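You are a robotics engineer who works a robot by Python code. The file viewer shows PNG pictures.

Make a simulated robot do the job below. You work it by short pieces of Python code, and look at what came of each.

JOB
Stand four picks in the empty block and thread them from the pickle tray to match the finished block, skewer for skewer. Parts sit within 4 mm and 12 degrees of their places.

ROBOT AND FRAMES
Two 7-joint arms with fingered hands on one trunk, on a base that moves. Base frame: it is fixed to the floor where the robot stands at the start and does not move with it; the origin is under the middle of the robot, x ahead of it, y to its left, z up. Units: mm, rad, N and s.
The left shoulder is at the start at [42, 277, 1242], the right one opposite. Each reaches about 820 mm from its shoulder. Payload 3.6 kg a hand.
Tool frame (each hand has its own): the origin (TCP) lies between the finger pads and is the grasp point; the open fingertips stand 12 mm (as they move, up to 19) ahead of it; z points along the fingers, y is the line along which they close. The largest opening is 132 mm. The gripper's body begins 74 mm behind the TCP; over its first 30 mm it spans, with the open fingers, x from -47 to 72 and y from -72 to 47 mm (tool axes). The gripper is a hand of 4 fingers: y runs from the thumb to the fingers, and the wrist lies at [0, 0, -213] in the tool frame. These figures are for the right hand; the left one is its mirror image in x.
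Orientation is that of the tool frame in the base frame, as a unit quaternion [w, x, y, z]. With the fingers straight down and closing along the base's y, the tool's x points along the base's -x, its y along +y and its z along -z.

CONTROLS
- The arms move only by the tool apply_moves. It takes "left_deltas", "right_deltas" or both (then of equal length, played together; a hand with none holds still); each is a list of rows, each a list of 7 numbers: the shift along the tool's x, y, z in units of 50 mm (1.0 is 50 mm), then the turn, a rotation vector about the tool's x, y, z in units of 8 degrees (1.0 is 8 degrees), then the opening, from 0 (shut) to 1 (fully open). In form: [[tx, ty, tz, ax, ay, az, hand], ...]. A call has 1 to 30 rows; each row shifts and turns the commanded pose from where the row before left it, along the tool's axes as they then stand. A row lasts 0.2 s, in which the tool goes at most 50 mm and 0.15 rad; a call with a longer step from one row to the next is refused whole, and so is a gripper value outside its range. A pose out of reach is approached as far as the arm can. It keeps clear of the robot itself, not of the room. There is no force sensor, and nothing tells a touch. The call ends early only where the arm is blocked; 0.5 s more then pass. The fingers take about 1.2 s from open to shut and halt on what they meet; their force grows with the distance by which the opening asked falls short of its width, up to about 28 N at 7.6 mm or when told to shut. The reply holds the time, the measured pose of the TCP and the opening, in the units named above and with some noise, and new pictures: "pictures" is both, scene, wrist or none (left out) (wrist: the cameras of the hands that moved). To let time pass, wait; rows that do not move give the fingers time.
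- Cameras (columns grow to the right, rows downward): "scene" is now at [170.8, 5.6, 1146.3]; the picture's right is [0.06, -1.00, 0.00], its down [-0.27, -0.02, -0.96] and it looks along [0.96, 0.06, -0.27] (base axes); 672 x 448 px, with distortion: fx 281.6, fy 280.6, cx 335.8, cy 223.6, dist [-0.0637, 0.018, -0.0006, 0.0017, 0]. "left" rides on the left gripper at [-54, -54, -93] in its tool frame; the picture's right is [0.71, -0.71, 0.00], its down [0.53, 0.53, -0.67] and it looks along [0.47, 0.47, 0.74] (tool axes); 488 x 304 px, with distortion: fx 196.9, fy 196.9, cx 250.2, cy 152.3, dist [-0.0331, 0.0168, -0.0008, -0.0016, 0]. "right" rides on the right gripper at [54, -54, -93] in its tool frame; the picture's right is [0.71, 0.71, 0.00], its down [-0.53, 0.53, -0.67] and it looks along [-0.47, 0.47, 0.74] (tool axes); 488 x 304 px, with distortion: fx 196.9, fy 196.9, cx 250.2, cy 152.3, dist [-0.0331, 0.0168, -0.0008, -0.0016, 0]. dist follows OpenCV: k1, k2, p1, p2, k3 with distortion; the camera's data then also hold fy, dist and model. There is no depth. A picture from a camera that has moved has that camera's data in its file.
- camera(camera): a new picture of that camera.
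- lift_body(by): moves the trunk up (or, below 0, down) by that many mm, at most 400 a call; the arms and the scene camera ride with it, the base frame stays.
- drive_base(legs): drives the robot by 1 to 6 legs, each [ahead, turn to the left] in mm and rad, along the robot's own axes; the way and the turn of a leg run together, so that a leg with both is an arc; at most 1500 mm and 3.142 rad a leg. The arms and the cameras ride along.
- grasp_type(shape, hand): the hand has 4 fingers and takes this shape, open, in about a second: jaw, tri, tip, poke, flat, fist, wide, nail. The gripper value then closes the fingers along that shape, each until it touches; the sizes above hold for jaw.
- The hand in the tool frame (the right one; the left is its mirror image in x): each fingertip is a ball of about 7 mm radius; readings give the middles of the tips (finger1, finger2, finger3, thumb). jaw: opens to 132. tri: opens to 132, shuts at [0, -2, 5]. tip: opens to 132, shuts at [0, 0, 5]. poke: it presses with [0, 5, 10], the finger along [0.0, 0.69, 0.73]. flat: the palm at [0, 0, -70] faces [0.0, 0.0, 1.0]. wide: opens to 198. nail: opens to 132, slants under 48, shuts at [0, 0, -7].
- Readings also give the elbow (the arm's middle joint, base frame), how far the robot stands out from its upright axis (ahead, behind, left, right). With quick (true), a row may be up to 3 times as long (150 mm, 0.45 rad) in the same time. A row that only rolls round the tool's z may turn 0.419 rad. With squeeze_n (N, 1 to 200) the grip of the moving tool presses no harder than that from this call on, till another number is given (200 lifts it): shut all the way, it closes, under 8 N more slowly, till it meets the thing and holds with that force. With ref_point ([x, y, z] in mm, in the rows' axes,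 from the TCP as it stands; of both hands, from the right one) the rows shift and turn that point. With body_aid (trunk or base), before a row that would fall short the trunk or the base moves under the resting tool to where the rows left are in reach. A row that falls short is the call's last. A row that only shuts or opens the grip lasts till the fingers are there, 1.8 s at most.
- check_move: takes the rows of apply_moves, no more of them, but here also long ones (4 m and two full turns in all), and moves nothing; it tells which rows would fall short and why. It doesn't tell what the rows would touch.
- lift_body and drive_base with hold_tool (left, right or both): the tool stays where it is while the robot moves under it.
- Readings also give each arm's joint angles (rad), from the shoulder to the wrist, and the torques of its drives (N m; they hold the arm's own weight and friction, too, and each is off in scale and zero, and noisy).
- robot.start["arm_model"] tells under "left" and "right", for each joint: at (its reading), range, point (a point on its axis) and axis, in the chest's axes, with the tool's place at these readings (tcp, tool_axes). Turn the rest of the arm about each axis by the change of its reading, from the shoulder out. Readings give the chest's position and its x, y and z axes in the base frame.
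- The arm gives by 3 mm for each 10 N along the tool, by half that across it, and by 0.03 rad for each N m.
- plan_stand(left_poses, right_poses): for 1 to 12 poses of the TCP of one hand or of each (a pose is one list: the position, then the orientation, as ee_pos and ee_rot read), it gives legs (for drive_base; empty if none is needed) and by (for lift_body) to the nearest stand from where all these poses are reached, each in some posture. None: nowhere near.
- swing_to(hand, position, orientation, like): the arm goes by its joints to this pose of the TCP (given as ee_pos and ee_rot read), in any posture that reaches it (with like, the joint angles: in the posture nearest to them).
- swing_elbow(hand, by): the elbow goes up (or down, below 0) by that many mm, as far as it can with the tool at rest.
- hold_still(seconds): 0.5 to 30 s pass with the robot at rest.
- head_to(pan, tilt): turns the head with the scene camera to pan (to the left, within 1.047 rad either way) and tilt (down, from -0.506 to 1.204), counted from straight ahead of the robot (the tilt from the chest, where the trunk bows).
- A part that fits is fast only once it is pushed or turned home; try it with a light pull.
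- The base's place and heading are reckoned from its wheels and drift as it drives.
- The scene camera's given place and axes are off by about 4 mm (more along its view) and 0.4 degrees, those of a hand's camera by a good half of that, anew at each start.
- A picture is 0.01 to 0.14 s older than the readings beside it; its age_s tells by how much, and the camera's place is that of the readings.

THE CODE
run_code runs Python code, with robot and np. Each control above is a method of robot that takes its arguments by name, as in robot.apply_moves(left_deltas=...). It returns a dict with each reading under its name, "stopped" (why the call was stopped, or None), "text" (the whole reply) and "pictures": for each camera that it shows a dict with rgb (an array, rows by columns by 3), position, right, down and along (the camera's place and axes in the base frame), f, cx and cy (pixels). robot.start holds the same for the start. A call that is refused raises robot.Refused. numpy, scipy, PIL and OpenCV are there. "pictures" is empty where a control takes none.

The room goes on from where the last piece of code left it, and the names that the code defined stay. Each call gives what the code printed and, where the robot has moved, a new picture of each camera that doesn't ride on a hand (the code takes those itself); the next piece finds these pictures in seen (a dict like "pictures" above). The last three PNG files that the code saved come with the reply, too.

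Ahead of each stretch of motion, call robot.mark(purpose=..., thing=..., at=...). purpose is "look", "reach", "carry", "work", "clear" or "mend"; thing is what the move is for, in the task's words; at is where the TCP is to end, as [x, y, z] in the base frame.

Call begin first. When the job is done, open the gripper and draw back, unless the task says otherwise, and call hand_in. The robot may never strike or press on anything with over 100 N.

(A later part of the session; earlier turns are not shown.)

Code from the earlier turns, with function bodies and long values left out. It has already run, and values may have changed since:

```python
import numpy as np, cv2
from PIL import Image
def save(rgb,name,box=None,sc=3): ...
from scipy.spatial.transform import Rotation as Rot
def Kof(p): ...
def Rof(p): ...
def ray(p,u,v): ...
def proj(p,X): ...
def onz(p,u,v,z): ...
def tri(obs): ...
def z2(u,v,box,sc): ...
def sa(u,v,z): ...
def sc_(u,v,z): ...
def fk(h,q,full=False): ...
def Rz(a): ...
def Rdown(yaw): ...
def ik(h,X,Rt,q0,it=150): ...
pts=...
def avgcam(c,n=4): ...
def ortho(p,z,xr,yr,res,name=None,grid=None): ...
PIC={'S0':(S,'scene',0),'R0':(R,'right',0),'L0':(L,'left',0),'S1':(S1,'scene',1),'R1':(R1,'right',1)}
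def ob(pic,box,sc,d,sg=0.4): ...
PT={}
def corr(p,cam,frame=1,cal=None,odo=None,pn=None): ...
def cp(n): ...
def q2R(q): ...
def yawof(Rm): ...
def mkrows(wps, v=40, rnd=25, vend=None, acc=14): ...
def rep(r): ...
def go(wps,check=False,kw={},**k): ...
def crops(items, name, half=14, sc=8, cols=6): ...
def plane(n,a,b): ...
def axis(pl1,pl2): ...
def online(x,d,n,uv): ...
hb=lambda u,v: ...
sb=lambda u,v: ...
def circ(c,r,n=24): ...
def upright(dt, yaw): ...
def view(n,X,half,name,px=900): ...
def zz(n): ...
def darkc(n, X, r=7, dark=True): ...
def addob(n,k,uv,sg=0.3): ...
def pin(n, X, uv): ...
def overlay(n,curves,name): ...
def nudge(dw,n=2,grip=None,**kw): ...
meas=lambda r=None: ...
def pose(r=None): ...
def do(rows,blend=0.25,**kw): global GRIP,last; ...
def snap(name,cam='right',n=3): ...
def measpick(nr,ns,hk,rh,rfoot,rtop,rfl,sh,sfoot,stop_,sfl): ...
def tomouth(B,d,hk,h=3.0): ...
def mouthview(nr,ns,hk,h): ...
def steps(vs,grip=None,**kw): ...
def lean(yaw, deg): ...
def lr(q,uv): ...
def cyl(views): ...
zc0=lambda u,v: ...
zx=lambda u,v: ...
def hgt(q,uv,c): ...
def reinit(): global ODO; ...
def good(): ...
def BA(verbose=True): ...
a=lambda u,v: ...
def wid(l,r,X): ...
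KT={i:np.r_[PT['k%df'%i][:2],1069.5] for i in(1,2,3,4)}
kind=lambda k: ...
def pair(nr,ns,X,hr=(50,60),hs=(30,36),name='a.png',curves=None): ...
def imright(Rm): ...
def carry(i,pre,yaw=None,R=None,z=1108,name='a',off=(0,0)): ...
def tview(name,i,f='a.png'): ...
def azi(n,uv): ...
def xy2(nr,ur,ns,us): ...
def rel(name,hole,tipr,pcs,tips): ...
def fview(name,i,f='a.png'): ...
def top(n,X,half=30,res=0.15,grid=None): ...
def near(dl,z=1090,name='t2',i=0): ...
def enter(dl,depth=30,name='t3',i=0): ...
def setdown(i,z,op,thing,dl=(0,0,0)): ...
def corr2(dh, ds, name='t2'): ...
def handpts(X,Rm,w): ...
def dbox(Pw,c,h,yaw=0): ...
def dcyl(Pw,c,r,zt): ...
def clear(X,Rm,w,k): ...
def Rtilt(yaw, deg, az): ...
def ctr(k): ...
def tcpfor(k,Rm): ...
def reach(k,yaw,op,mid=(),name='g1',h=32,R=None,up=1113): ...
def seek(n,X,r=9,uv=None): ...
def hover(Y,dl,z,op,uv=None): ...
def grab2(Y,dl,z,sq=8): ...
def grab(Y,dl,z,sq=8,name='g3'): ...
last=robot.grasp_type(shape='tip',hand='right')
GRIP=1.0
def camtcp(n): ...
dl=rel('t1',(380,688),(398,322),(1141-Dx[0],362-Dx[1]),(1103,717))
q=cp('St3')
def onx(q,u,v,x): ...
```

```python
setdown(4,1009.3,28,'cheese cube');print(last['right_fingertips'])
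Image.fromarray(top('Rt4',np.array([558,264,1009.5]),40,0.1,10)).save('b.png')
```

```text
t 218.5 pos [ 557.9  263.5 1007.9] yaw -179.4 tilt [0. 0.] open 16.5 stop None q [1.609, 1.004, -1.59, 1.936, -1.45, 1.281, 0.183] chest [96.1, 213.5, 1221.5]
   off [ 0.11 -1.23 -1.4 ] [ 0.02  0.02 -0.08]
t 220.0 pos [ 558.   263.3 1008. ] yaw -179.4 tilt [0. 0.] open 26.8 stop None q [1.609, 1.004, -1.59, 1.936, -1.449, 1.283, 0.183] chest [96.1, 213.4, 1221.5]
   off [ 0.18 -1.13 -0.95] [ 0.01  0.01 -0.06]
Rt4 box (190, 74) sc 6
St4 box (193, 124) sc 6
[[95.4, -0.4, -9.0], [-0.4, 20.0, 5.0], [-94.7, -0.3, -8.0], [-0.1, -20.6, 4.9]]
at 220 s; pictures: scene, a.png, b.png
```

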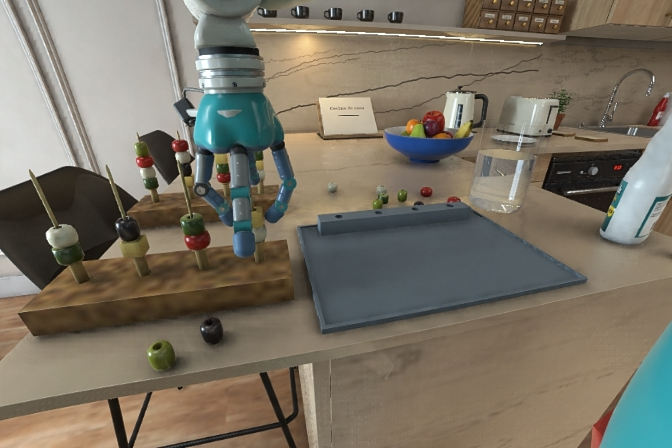

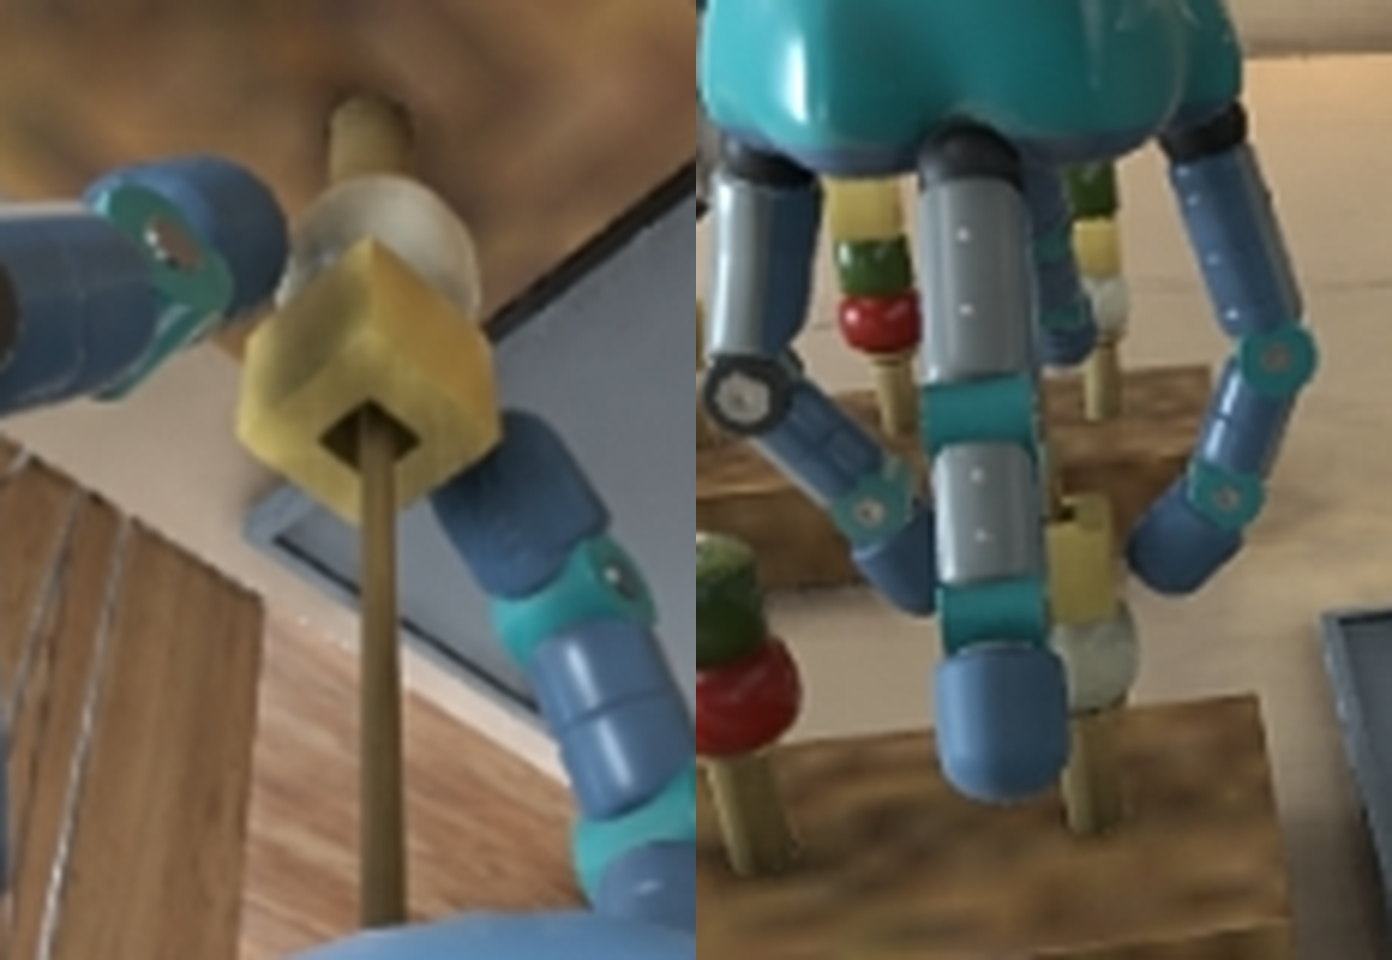

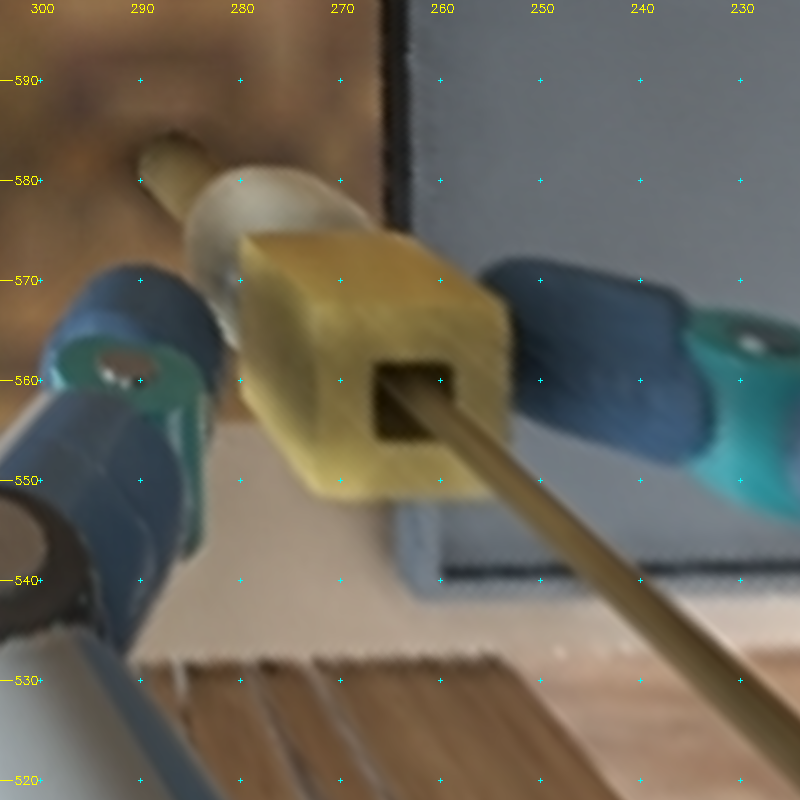

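```python
print([(n,PIC[n][1]) for n in PIC]);print(PT['ch3'])
for n in PIC:
    q=cp(n);X=PT['ch3'];d=X-np.array(q['position'])
    if d@np.array(q['along'])>0:
        u,v=proj(q,X);h,w=PIC[n][0]['rgb'].shape[:2]
        if 0<u<w and 0<v<h and d@np.array(q['along'])/np.linalg.norm(d)>0.5:print(n,u,v,q['position'])
```

```text
[('S0', 'scene'), ('R0', 'right'), ('L0', 'left'), ('S1', 'scene'), ('R1', 'right'), ('Ra', 'right'), ('Sa', 'scene'), ('Rb', 'right'), ('Sb', 'scene'), ('Rc', 'right'), ('Sc', 'scene'), ('Rd', 'right'), ('Sd', 'scene'), ('Re', 'right'), ('Se', 'scene'), ('Rf', 'right'), ('Sf', 'scene'), ('Rg', 'right'), ('Sg', 'scene'), ('Rh', 'right'), ('Sh', 'scene'), ('Ri', 'right'), ('Si', 'scene'), ('Sj', 'scene'), ('Sk', 'scene'), ('Rl', 'right'), ('Sl', 'scene'), ('Rm', 'right'), ('Sm', 'scene'), ('Rn', 'right'), ('Sn', 'scene'), ('Ro', 'right'), ('So', 'scene'), ('Rp', 'right'), ('Sp', 'scene'), ('Rq', 'right'), ('Sq', 'scene'), ('Rr', 'right'), ('Sr', 'scene'), ('Rs', 'right'), ('Ss', 'scene'), ('Rt', 'right'), ('St', 'scene'), ('Ru', 'right'), ('Su', 'scene'), ('Rv', 'right'), ('Sv', 'scene'), ('Rw', 'right'), ('Sw', 'scene'), ('Rx', 'right'), ('Sx', 'scene'), ('Ry', 'right'), ('Sy', 'scene'), ('Rz', 'right'), ('Sz', 'scene'), ('RA', 'right'), ('SA', 'scene'), ('RB', 'right'), ('SB', 'scene'), ('RC', 'right'), ('SC', 'scene'), ('RD', 'right'), ('SD', 'scene'), ('Rg1', 'right'), ('Sg1', 'scene'), ('Rg2', 'right'), ('Rg3', 'right'), ('Sg3', 'scene'), ('Rt1', 'right'), ('St1', 'scene'), ('Rt2', 'right'), ('St2', 'scene'), ('Rt3', 'right'), ('St3', 'scene'), ('Rt4', 'right'), ('St4', 'scene'), ('Sg2', 'scene')]
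[ 476.2 -351.1  925. ]
S0 630.064223323335 331.9595988670785 [ 178.4     1.31 1149.01]
Rg1 357.59795375401103 295.83295913919557 [ 777.31  187.26 1033.45]
Rt1 370.5091178296709 229.81429206063154 [ 613.09  321.46 1204.84]
Rt2 372.94566662154443 237.3489836551794 [ 614.59  319.66 1182.54]
Rt3 379.03817964660004 247.56104114484697 [ 613.39  319.86 1152.04]
Rt4 388.19861305252914 267.42292974515726 [ 611.99  319.36 1101.35]
at 220 s; pictures: none, as the robot has not moved
```

```python
save(PIC['S0'][0]['rgb'],'a.png',(520,130,672,370),4)
save(PIC['St4'][0]['rgb'],'b.png',(560,60,672,270),4)
save(PIC['Rt2'][0]['rgb'],'c.png',(330,180,488,304),7)
```

```text
at 220 s; pictures: a.png, b.png, c.png
```

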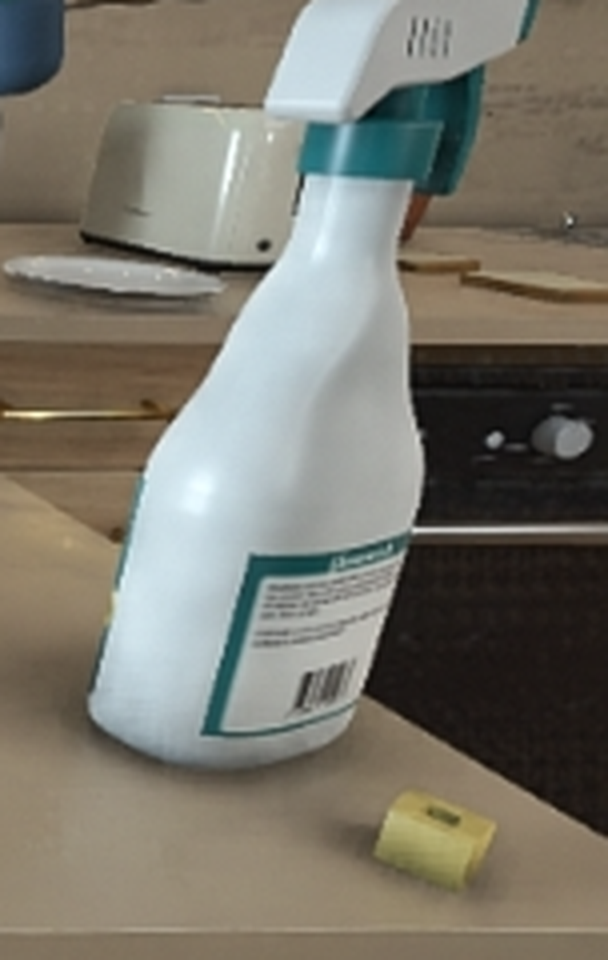

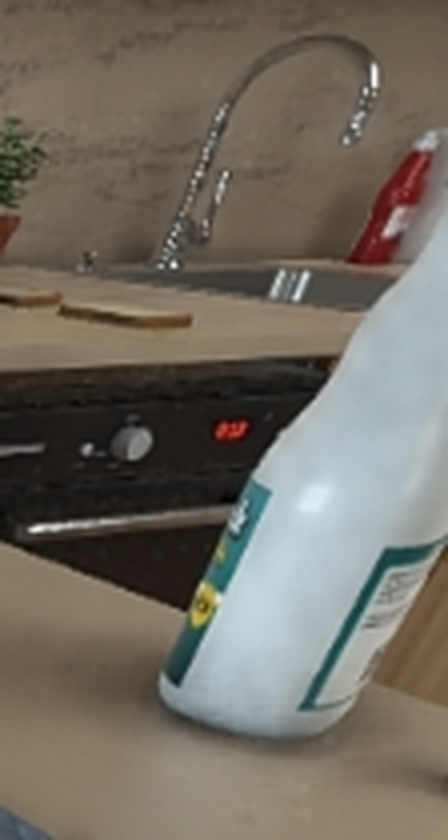

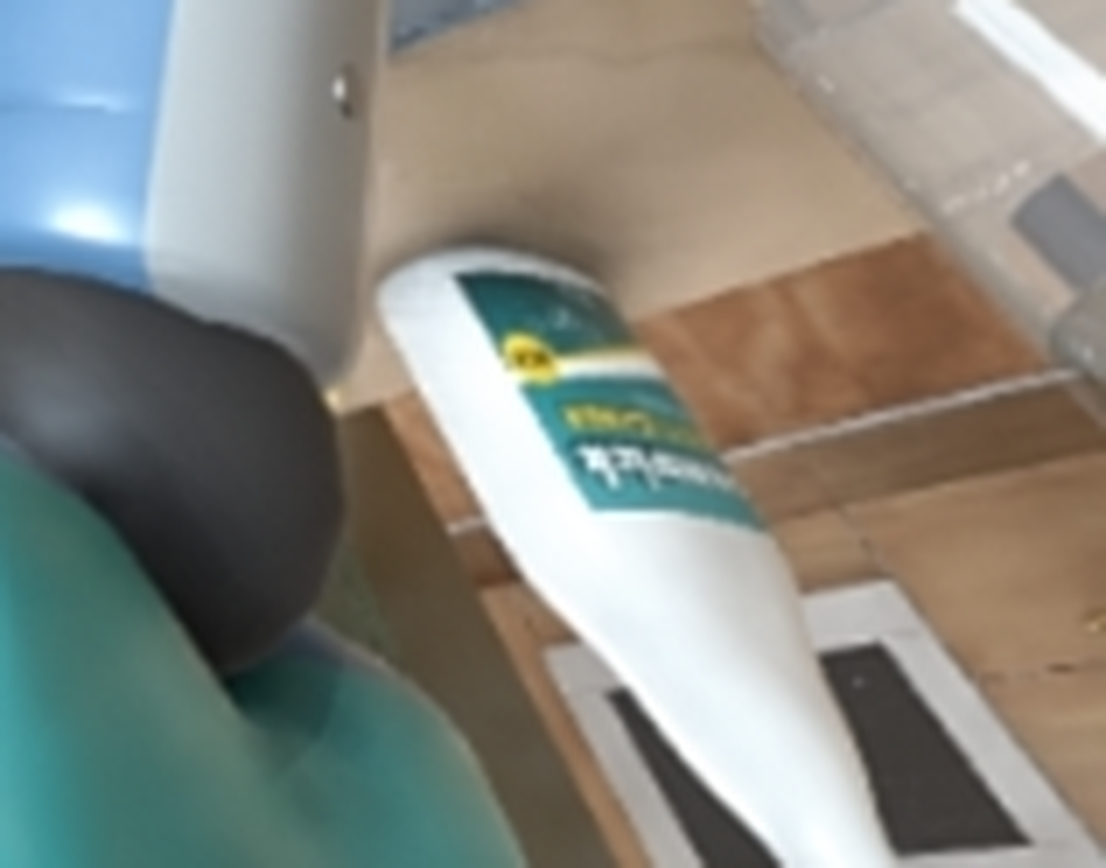

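```python
import matplotlib
pts={'S0':((520,130),4,[(88,712),(100,733),(140,755),(200,768),(260,768),(320,752),(350,728),(357,710)]),
'St4':((560,60),4,[(160,690),(165,708),(200,727),(260,738),(310,733),(345,712),(362,680)]),
'Rt2':((330,180),7,[(378,298),(395,270),(440,250),(490,246),(540,255),(590,280),(605,300)])}
for n,(o,s,L) in pts.items(): print(n,np.array([onz(cp(n),*z2(u,v,o,s),909)[:2] for u,v in L]).round(0).tolist())
print('cheese top',np.array([onz(cp('S0'),*z2(u,v,(520,130),4),924.5)[:2] for u,v in[(420,790),(495,822),(470,843),(388,808)]]).round(1))
print('cheese hole',onz(cp('S0'),*z2(442,814,(520,130),4),924.5),'bottom',np.array([onz(cp('S0'),*z2(u,v,(520,130),4),906)[:2] for u,v in[(373,856),(453,890),(476,868)]]).round(1))
print('Rt2 cheese',onz(cp('Rt2'),*z2(338,402,(330,180),7),915))
```

```text
Traceback (most recent call last):
  File "code120", line 1, in <module>
    import matplotlib
ModuleNotFoundError: No module named 'matplotlib'
at 220 s; pictures: none, as the robot has not moved
```

```python
pts={'S0':((520,130),4,[(88,712),(100,733),(140,755),(200,768),(260,768),(320,752),(350,728),(357,710)]),
'St4':((560,60),4,[(160,690),(165,708),(200,727),(260,738),(310,733),(345,712),(362,680)]),
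'Rt2':((330,180),7,[(378,298),(395,270),(440,250),(490,246),(540,255),(590,280),(605,300)])}
for n,(o,s,L) in pts.items(): print(n,np.array([onz(cp(n),*z2(u,v,o,s),909)[:2] for u,v in L]).round(0).tolist())
print('cheese top',np.array([onz(cp('S0'),*z2(u,v,(520,130),4),924.5)[:2] for u,v in[(420,790),(495,822),(470,843),(388,808)]]).round(1))
print('cheese hole',onz(cp('S0'),*z2(442,814,(520,130),4),924.5),'bottom',np.array([onz(cp('S0'),*z2(u,v,(520,130),4),906)[:2] for u,v in[(373,856),(453,890),(476,868)]]).round(1))
print('Rt2 cheese',onz(cp('Rt2'),*z2(338,402,(330,180),7),915))
im=ortho(cp('S0'),906,(420,660),(-440,-240),0.25,None,20);Image.fromarray(im).save('a.png')
```

```text
S0 [[555.0, -296.0], [541.0, -291.0], [527.0, -296.0], [520.0, -312.0], [520.0, -334.0], [530.0, -363.0], [545.0, -388.0], [557.0, -401.0]]
St4 [[566.0, -304.0], [552.0, -289.0], [536.0, -287.0], [523.0, -301.0], [522.0, -326.0], [532.0, -362.0], [553.0, -405.0]]
Rt2 [[527.0, -316.0], [540.0, -297.0], [558.0, -294.0], [573.0, -305.0], [585.0, -327.0], [594.0, -362.0], [594.0, -385.0]]
cheese top [[ 486.5 -354.2]
 [ 471.1 -362.3]
 [ 461.3 -345.2]
 [ 477.3 -335.7]]
cheese hole [ 474.6  -349.79  924.5 ] bottom [[ 477.9 -336.8]
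 [ 462.9 -347.4]
 [ 472.9 -364. ]]
Rt2 cheese [ 482.71 -385.87  915.  ]
at 220 s; pictures: a.png
```

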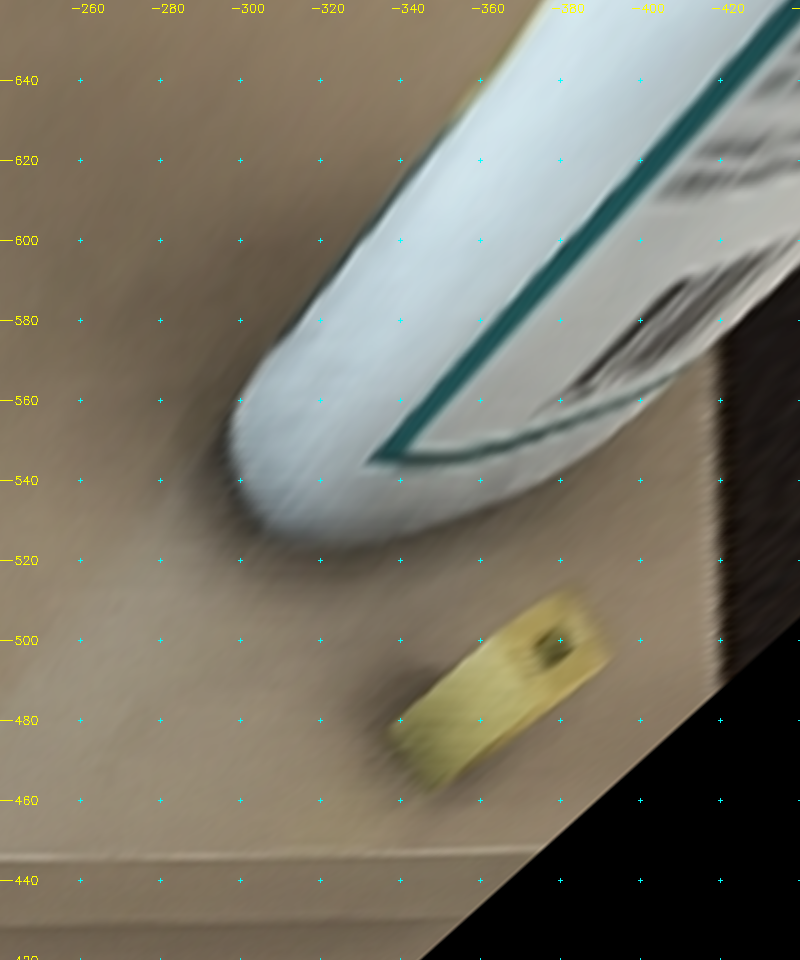

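```python
p0,_=pose();Rg=Rtilt(40,7,200)
WP=[((585,140,1060),140,60,42),((580,-20,1000),85,40,42),((475,-190,985),Rtilt(45,4,200),30,40),((455,-320,975),Rg,30,34),((459,-356,964),Rg,30,16)]
rows=mkrows([((p0[0],p0[1],1113),None,None,24)]+WP,rnd=40);print(len(rows))
# thin out for the check
def coarse(wps):
    p,Rp=pose();out=[]
    for w in wps:
        Rn=Rp if w[1] is None else (Rdown(w[1]) if np.isscalar(w[1]) else w[1]);pn=np.array(w[0],float)
        rv=Rot.from_matrix(Rn@Rp.T).as_rotvec();N=max(1,int(np.linalg.norm(pn-p)//45));Rs=Rp;ps=p
        for j in range(1,N+1):
            Ri=Rot.from_rotvec(rv*j/N).as_matrix()@Rs;pi=ps+(pn-ps)*j/N
            out.append([float(x) for x in(*(Rp.T@(pi-p)/50),*(Rot.from_matrix(Rp.T@Ri).as_rotvec()/np.radians(8)),GRIP)]);p,Rp=pi,Ri
    return out
cr=coarse([((p0[0],p0[1],1113),None)]+WP+[((475,-351,924),Rg)]);print(len(cr));print(robot.check_move(right_deltas=cr)['text'])
print(robot.start['arm_model']['right'])
```

```text
30
16
every row is in reach
right fingertips at the last pose, as now bent (base frame): [[403.0, -412.0, 922.0], [464.0, -335.0, 918.0], [548.0, -290.0, 942.0], [490.0, -366.0, 919.0]]
{'at': [2.13035, 0.6997, -1.7106, 1.66295, -0.96203, 1.3254, 2.8009], 'range': [[-1.15192, 2.96706], [-0.40143, 2.56563], [-2.56563, 2.56563], [0.03491, 2.51327], [-2.86234, 2.86234], [-2.00713, 2.00713], [-3.00197, 3.00197]], 'point': [[19.0, -214.6, 1.5], [36.0, -273.6, 30.9], [109.0, -294.8, 85.5], [291.1, -318.3, 207.3], [345.0, -238.3, 201.6], [409.0, -59.2, 154.7], [409.6, -59.2, 99.7]], 'axis': [[-0.0002, -0.9553, 0.2955], [0.5315, -0.2504, -0.8092], [0.7802, -0.2273, 0.5828], [-0.4803, 0.3791, 0.7909], [0.3272, 0.9141, -0.2395], [-0.9423, 0.3347, -0.0097], [0.0103, 0.0001, -0.9999]], 'slides': [False, False, False,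 False, False, False, False], 'tcp': [411.2, -59.2, -58.1], 'tool_axes': [[-0.9999, 0.0006, -0.0103], [0.0006, 1.0, 0.0001], [0.0103, 0.0001, -0.9999]]}
at 220 s; pictures: scene
```

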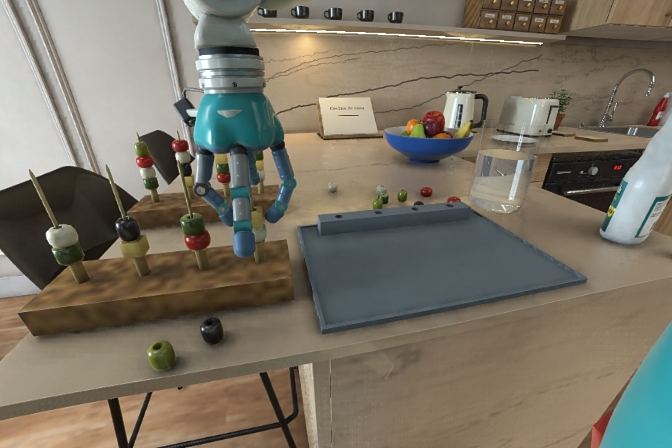

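```python
p0,_=pose()
go([((p0[0],p0[1],1088),None,None,24),((p0[0],p0[1],1116),None,None,16)],rnd=10)
robot.mark(purpose='reach',thing='cheese cube',at=[475.,-351.,924.])
last=robot.grasp_type(shape='jaw',hand='right');GRIP=1.0;print(last['right_fingertips'])
WP=[((585,150,1085),150,100,42),((580,-20,1005),85,50,42),((470,-190,985),Rtilt(45,4,200),30,40),((450,-315,978),Rg,30,34),((457,-356,966),Rg,30,16)]
rows=mkrows(WP,rnd=40);print(len(rows));c=robot.check_move(right_deltas=rows[:30]);print(c['text'])
if 'every row is in reach' in c['text']:
    do(rows);snap('Rg1');snap('Sg1','scene');print(last['right_fingertips'],last['right_elbow'])
    save(PIC['Rg1'][0]['rgb'],'a.png',(0,0,488,304),3)
    Image.fromarray(top('Rg1',np.array([480,-345,924.]),50,0.125,10)).save('b.png')
```

```text
t 221.8 pos [ 557.5  265.2 1117. ] yaw -179.4 tilt [0. 0.] open 26.8 stop None q [1.777, 1.068, -1.484, 1.897, -1.244, 1.463, 0.122] chest [96.3, 215.0, 1224.7]
   off [-0.37  1.06  1.  ] [ 0.01  0.01 -0.04]
[[74.0, -0.1, 4.7], [-0.8, 71.3, 5.8], [-72.8, -0.3, 4.9], [0.6, -72.0, 5.9]]
26
every row is in reach
right fingertips at the last pose, as now bent (base frame): [[403.0, -403.0, 952.0], [413.0, -301.0, 956.0], [515.0, -309.0, 969.0], [505.0, -410.0, 962.0]]
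t 228.4 pos [ 458.8 -356.8  966.5] yaw 40.5 tilt [6.55 2.4 ] open 30.4 stop None q [0.843, 2.496, -2.084, 1.902, -0.707, 0.536, 0.295] chest [96.4, 214.1, 1222.4]
   off [ 1.8 -0.8  0.5] [-0.02 -0.    0.32]
[[22.8, 0.2, 4.9], [0.4, 21.8, 4.5], [-22.1, 0.1, 5.7], [0.1, -22.4, 5.3]] [276.6, -269.2, 1404.7]
at 228 s; pictures: scene, a.png, b.png
```

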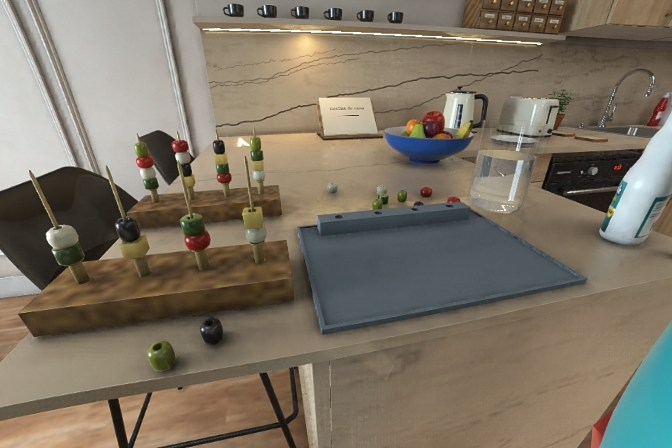

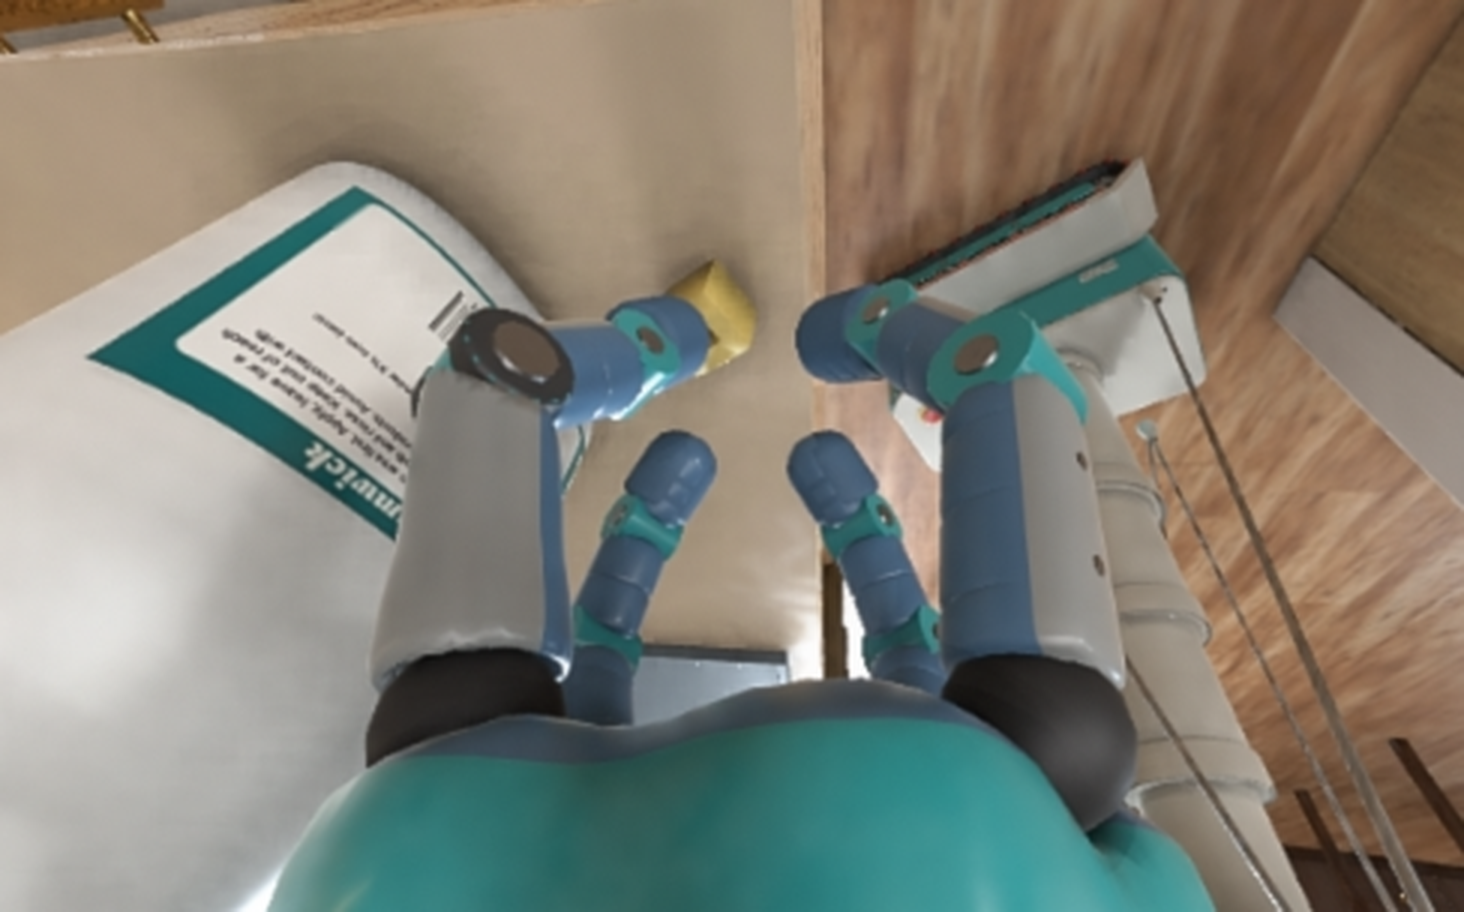

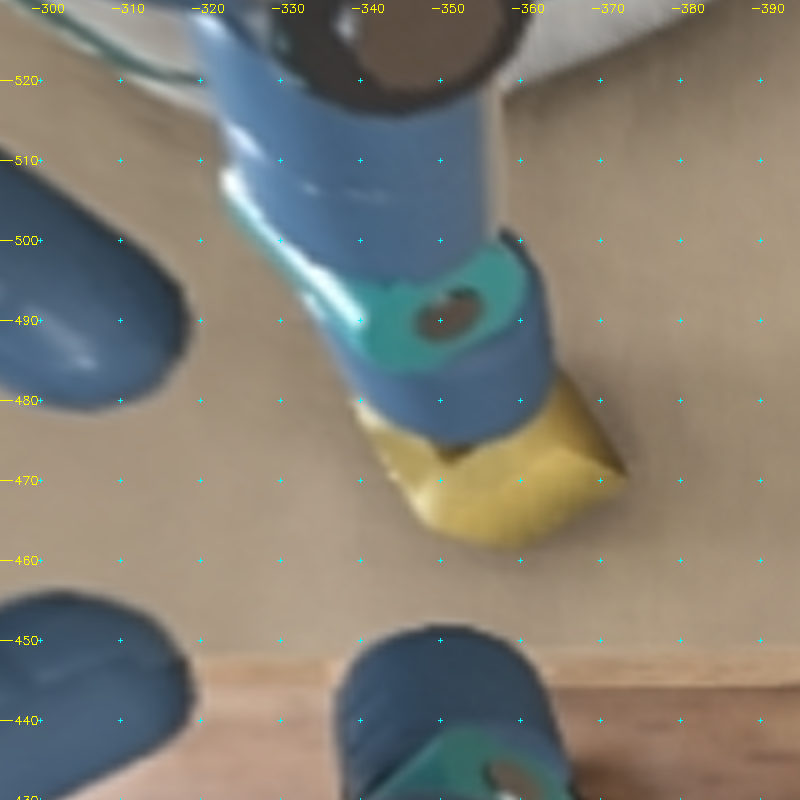

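```python
q=cp('Rg1');print(q['position'],camtcp('Rg1')[0])
for z in(60,150):print('tube foot',onz(q,1075/3,360/3,z))
o=np.array(q['position'])
for uv in((1130,500),(1165,620),(1200,780),(1230,900)):
    a=onz(q,uv[0]/3,uv[1]/3,500.);d=a-o;print(uv,(d/np.linalg.norm(d)).round(2),[ (o+d*(y-o[1])/d[1]).round(0).tolist() for y in(-100,0)])
Image.fromarray(PIC['S0'][0]['rgb']).resize((1344,896)).save('a.png')
Image.fromarray(PIC['R0'][0]['rgb']).resize((976,608)).save('c.png')
print('bottle',np.array([onz(q,u/3,v/3,910)[:2] for u,v in[(330,162),(370,168),(420,200),(480,255),(535,315),(590,440),(580,478)]]).round(0).tolist())
view('Rg1',np.array([476,-351,918.]),(24,24),'b.png',960)
```

```text
[ 441.67 -436.91 1054.15] [ 458.79 -356.83  966.34]
tube foot [-23.86 274.29  60.  ]
tube foot [ 18.29 209.9  150.  ]
(1130, 500) [-0.43  0.67 -0.6 ] [[229.0, -100.0, 753.0], [165.0, -0.0, 664.0]]
(1165, 620) [-0.46  0.76 -0.46] [[239.0, -100.0, 850.0], [179.0, 0.0, 789.0]]
(1200, 780) [-0.46  0.84 -0.28] [[255.0, -100.0, 940.0], [200.0, 0.0, 906.0]]
(1230, 900) [-0.46  0.87 -0.17] [[262.0, -100.0, 989.0], [209.0, -0.0, 970.0]]
bottle [[568.0, -396.0], [558.0, -394.0], [548.0, -385.0], [538.0, -370.0], [529.0, -351.0], [526.0, -300.0], [536.0, -280.0]]
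Rg1 box (211, 85) sc 20
at 228 s; pictures: a.png, c.png, b.png
```

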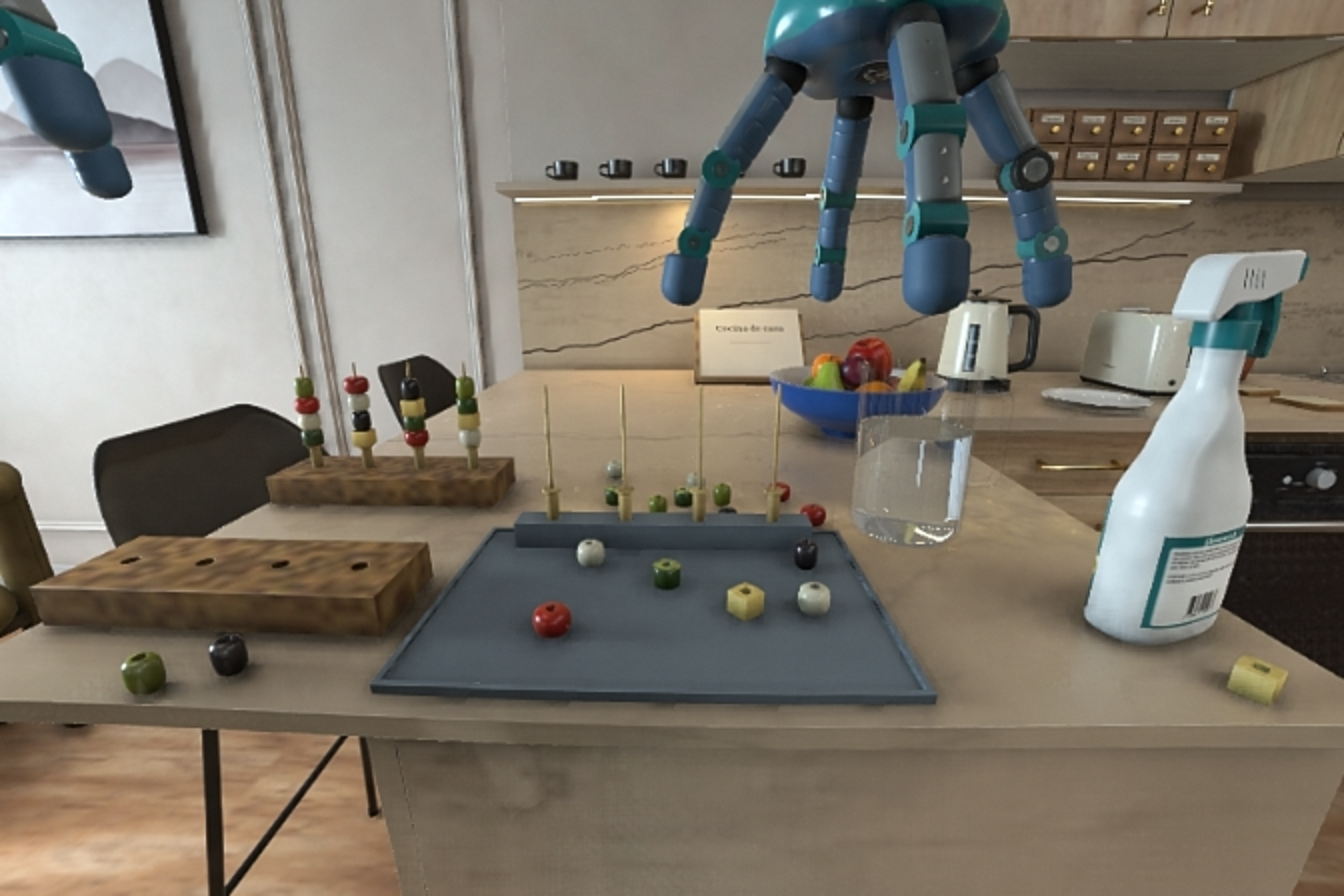

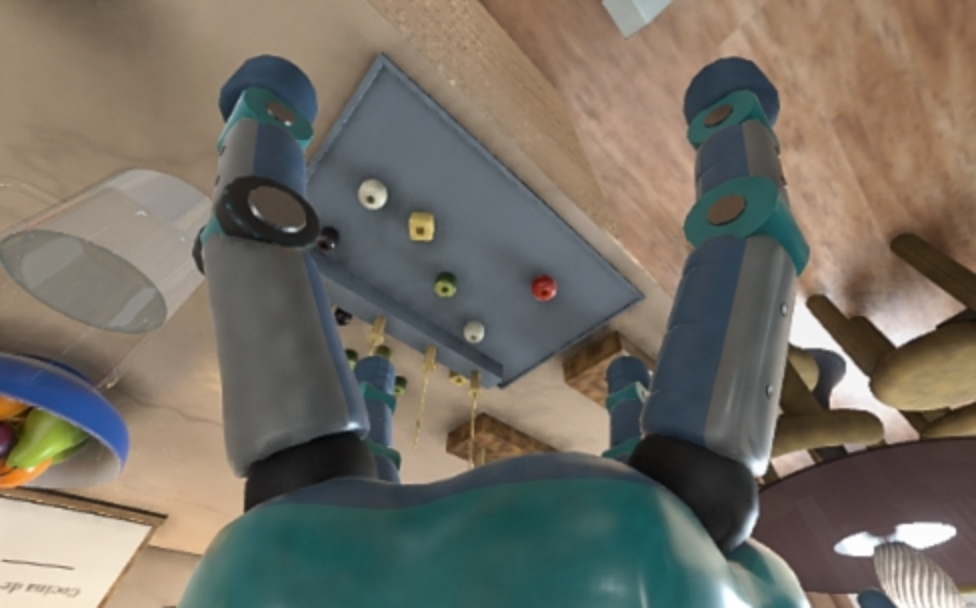

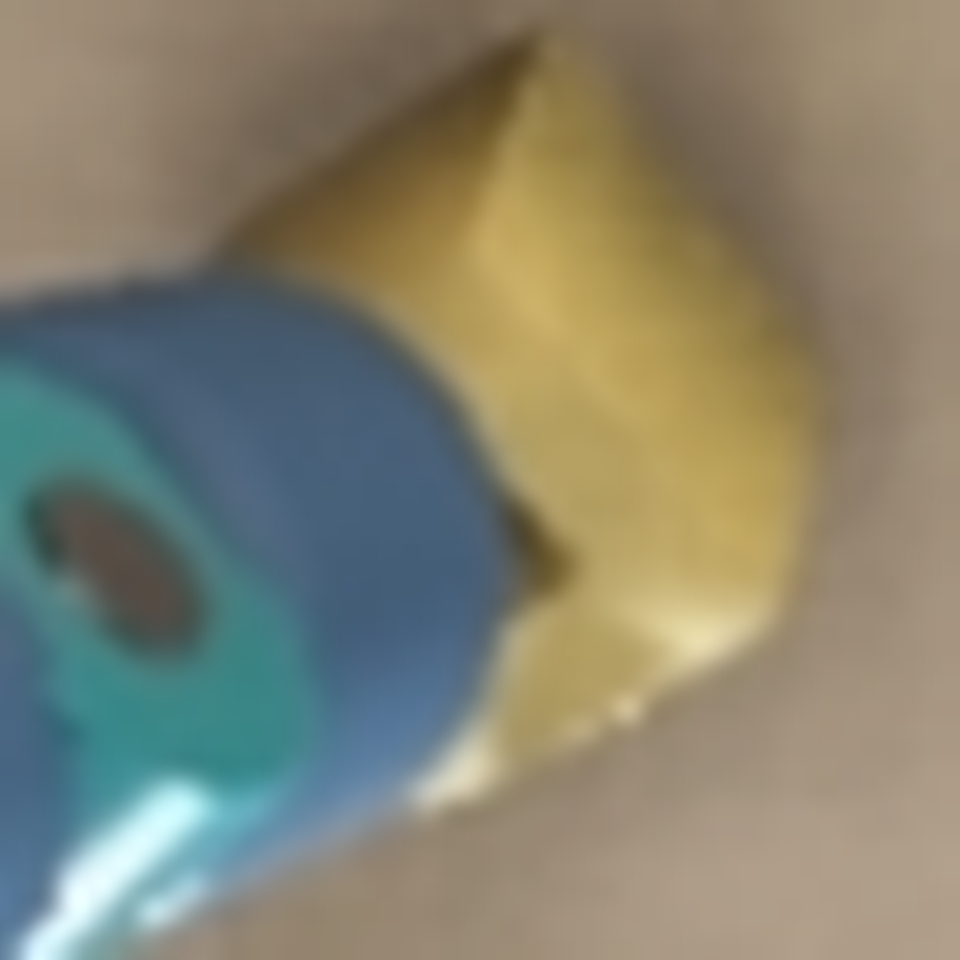

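```python
a=lambda u,v,z:onz(q,*z2(u,v,(211,85),20),z)
for zb in(904,905,906,907):print(zb,'bottom near',a(548,22,zb)[:2],'bottom right',a(825,385,zb)[:2])
for zt in(923,924.5,926):
    A,B,C=a(480,255,zt),a(778,622,zt),a(425,812,zt);print(zt,A[:2],B[:2],C[:2],'centre',((A+C)/2)[:2],'sides',np.linalg.norm(A-B),np.linalg.norm(B-C),'yaw',np.degrees(np.arctan2(*(C-B)[1::-1])),np.degrees(np.arctan2(*(B-A)[1::-1]))-90,'holecorner',a(578,570,zt)[:2])
print('wall',np.array([onz(q,u/3,v/3,z)[:2] for u,v,z in[(355,186,915),(420,228,915),(480,290,915),(585,420,915),(578,460,915),(565,490,915)]]).round(1).tolist())
```

```text
904 bottom near [ 474.42 -364.09] bottom right [ 464.35 -347.  ]
905 bottom near [ 474.2  -364.57] bottom right [ 464.2 -347.6]
906 bottom near [ 473.98 -365.06] bottom right [ 464.05 -348.2 ]
907 bottom near [ 473.76 -365.54] bottom right [ 463.89 -348.8 ]
923 [ 474.06 -364.15] [ 464.23 -347.65] [ 480.12 -338.24] centre [ 477.09 -351.2 ] sides 19.20760214723817 18.461910229735082 yaw 30.62301714770819 30.763081059944994 holecorner [ 472.06 -350.19]
924.5 [ 473.69 -364.98] [ 463.97 -348.67] [ 479.68 -339.37] centre [ 476.68 -352.18] sides 18.987922161358444 18.25075882481265 yaw 30.623017147708246 30.763081059944923 holecorner [ 471.71 -351.19]
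926 [ 473.32 -365.82] [ 463.72 -349.69] [ 479.24 -340.5 ] centre [ 476.28 -353.16] sides 18.76824217547872 18.039607419890213 yaw 30.62301714770831 30.763081059944838 holecorner [ 471.36 -352.18]
wall [[560.3, -391.2], [548.3, -380.0], [539.2, -362.0], [522.5, -314.1], [530.6, -295.2], [540.7, -279.0]]
at 228 s; pictures: none, as the robot has not moved
```

```python
Y=np.array([477.2,-351.4,923.7]);PT['ch3']=Y.copy();pm,Rm=meas();p0,_=pose()
dl=(Y-pm-Rm@[0.42,0.42,5])*[1,1,0];t=p0+dl+0.4*(pm-p0)*[1,1,0]-[0.8,0.3,0];t[2]=941;print(t)
go([([t[0]-2,t[1]-0.6,955],None,None),(t,None,None)],v=9,acc=4)
snap('Rg1');snap('Sg1','scene');pm,Rm=meas();print(last['right_fingertips'],camtcp('Rg1')[0])
save(PIC['Rg1'][0]['rgb'],'a.png',(100,20,388,230),5)
Image.fromarray(top('Rg1',Y,40,0.1,10)).save('b.png');print(seek('Rg1',Y))
```

```text
[ 475.61 -351.6   941.  ]
t 229.8 pos [ 477.1 -353.2  941.1] yaw 40.4 tilt [6.59 2.29] open 30.4 stop None q [0.857, 2.396, -2.114, 1.866, -0.693, 0.476, 0.319] chest [96.4, 214.0, 1222.4]
   off [ 1.49 -1.6   0.1 ] [-0.12 -0.04  0.12]
[[22.8, 0.2, 4.9], [0.4, 21.8, 4.5], [-22.1, 0.1, 5.7], [0.1, -22.4, 5.3]] [ 478.02 -353.61  942.26]
(array([ 478.44, -351.71,  923.7 ]), array([ 1.35,  1.23, -0.  ]))
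at 230 s; pictures: scene, a.png, b.png
```

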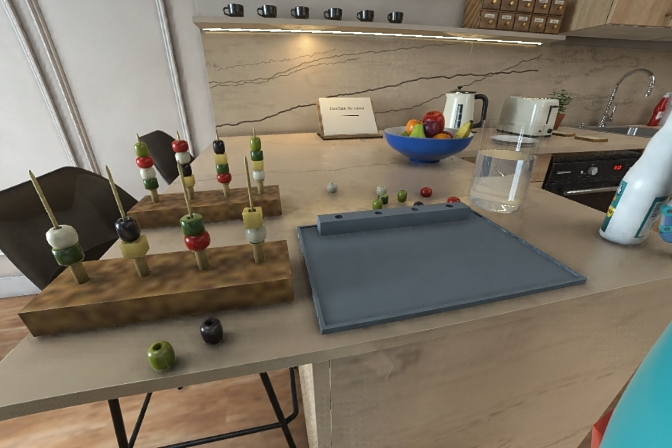

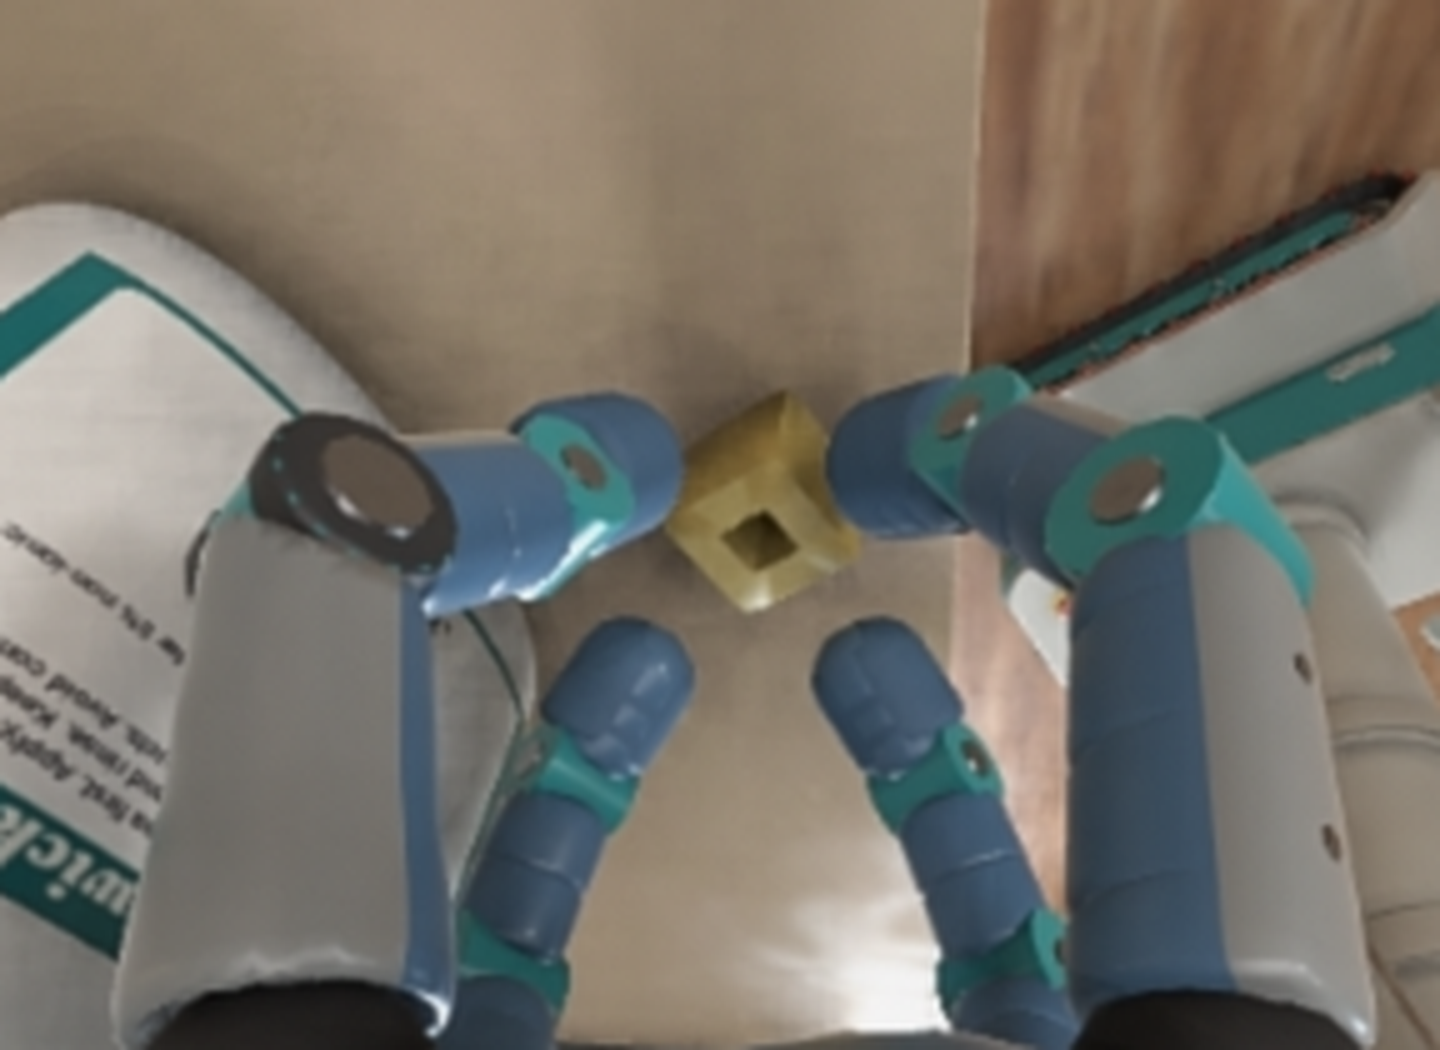

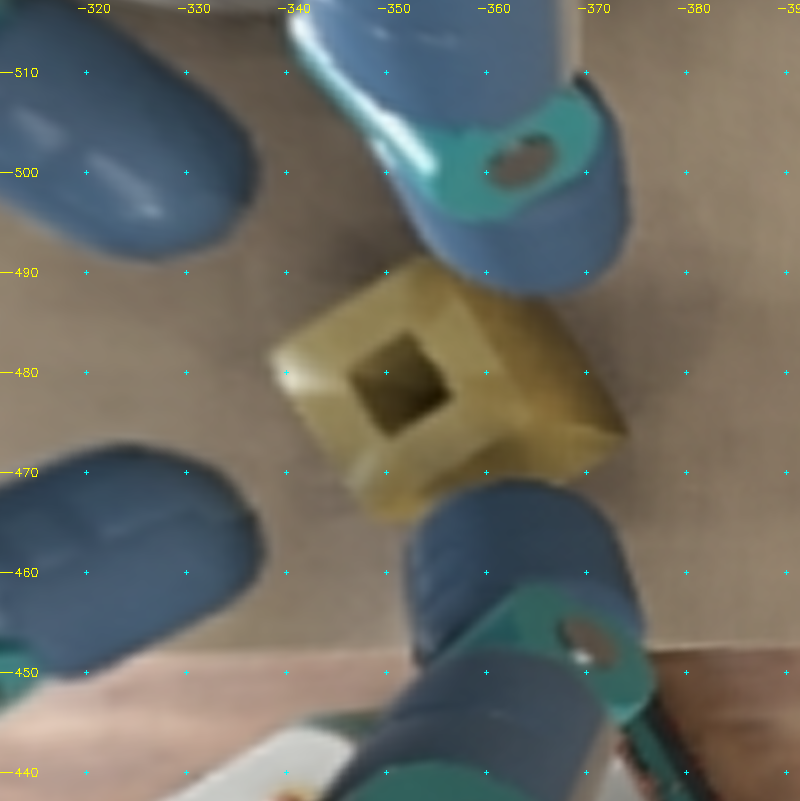

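```python
grab2(np.array([478.7,-351.5,923.7]),[0.4,1.7,0],922.6)
snap('Sg3','scene')
Image.fromarray(top('Rg3',Y,40,0.1,10)).save('b.png');print(camtcp('Rg3')[0],yawof(camtcp('Rg3')[1]))
def shift(n1,n2,box):
    a,b=[PIC[n][0]['rgb'][box[1]:box[3],box[0]:box[2]].astype(np.float32).mean(2) for n in(n1,n2)]
    return np.round(cv2.phaseCorrelate(a,b,cv2.createHanningWindow(a.shape[::-1],cv2.CV_32F))[0],2)
print('bottle',shift('St4','Sg3',(590,170,640,250)),'jug',shift('St4','Sg3',(465,150,535,220)))
```

```text
t 230.8 pos [ 475.9 -351.2  922.3] yaw 40.4 tilt [6.49 2.25] open 30.7 stop None q [0.88, 2.346, -2.169, 1.854, -0.674, 0.422, 0.305] chest [95.3, 213.6, 1223.6]
   off [-0.48 -0.9  -0.3 ] [-0.13  0.08  0.09]
t 231.9 pos [ 475.6 -351.6  922.4] yaw 40.2 tilt [6.42 2.1 ] open 16.7 stop None q [0.876, 2.346, -2.168, 1.854, -0.675, 0.424, 0.307] chest [95.4, 213.5, 1223.5]
   off [-0.66 -1.08 -0.12] [-0.23  0.13 -0.08]
[[14.9, -0.2, 4.6], [0.8, 16.4, 4.9], [-15.6, -0.4, 5.1], [0.1, -13.7, 4.7]]
Rg2 box (195, 83) sc 7
Rg3 box (194, 84) sc 7
[ 475.5  -352.13  924.34] 40.25855405934144
bottle [-0.79  0.23] jug [-0.43  0.42]
at 232 s; pictures: scene, a.png, b.png
```

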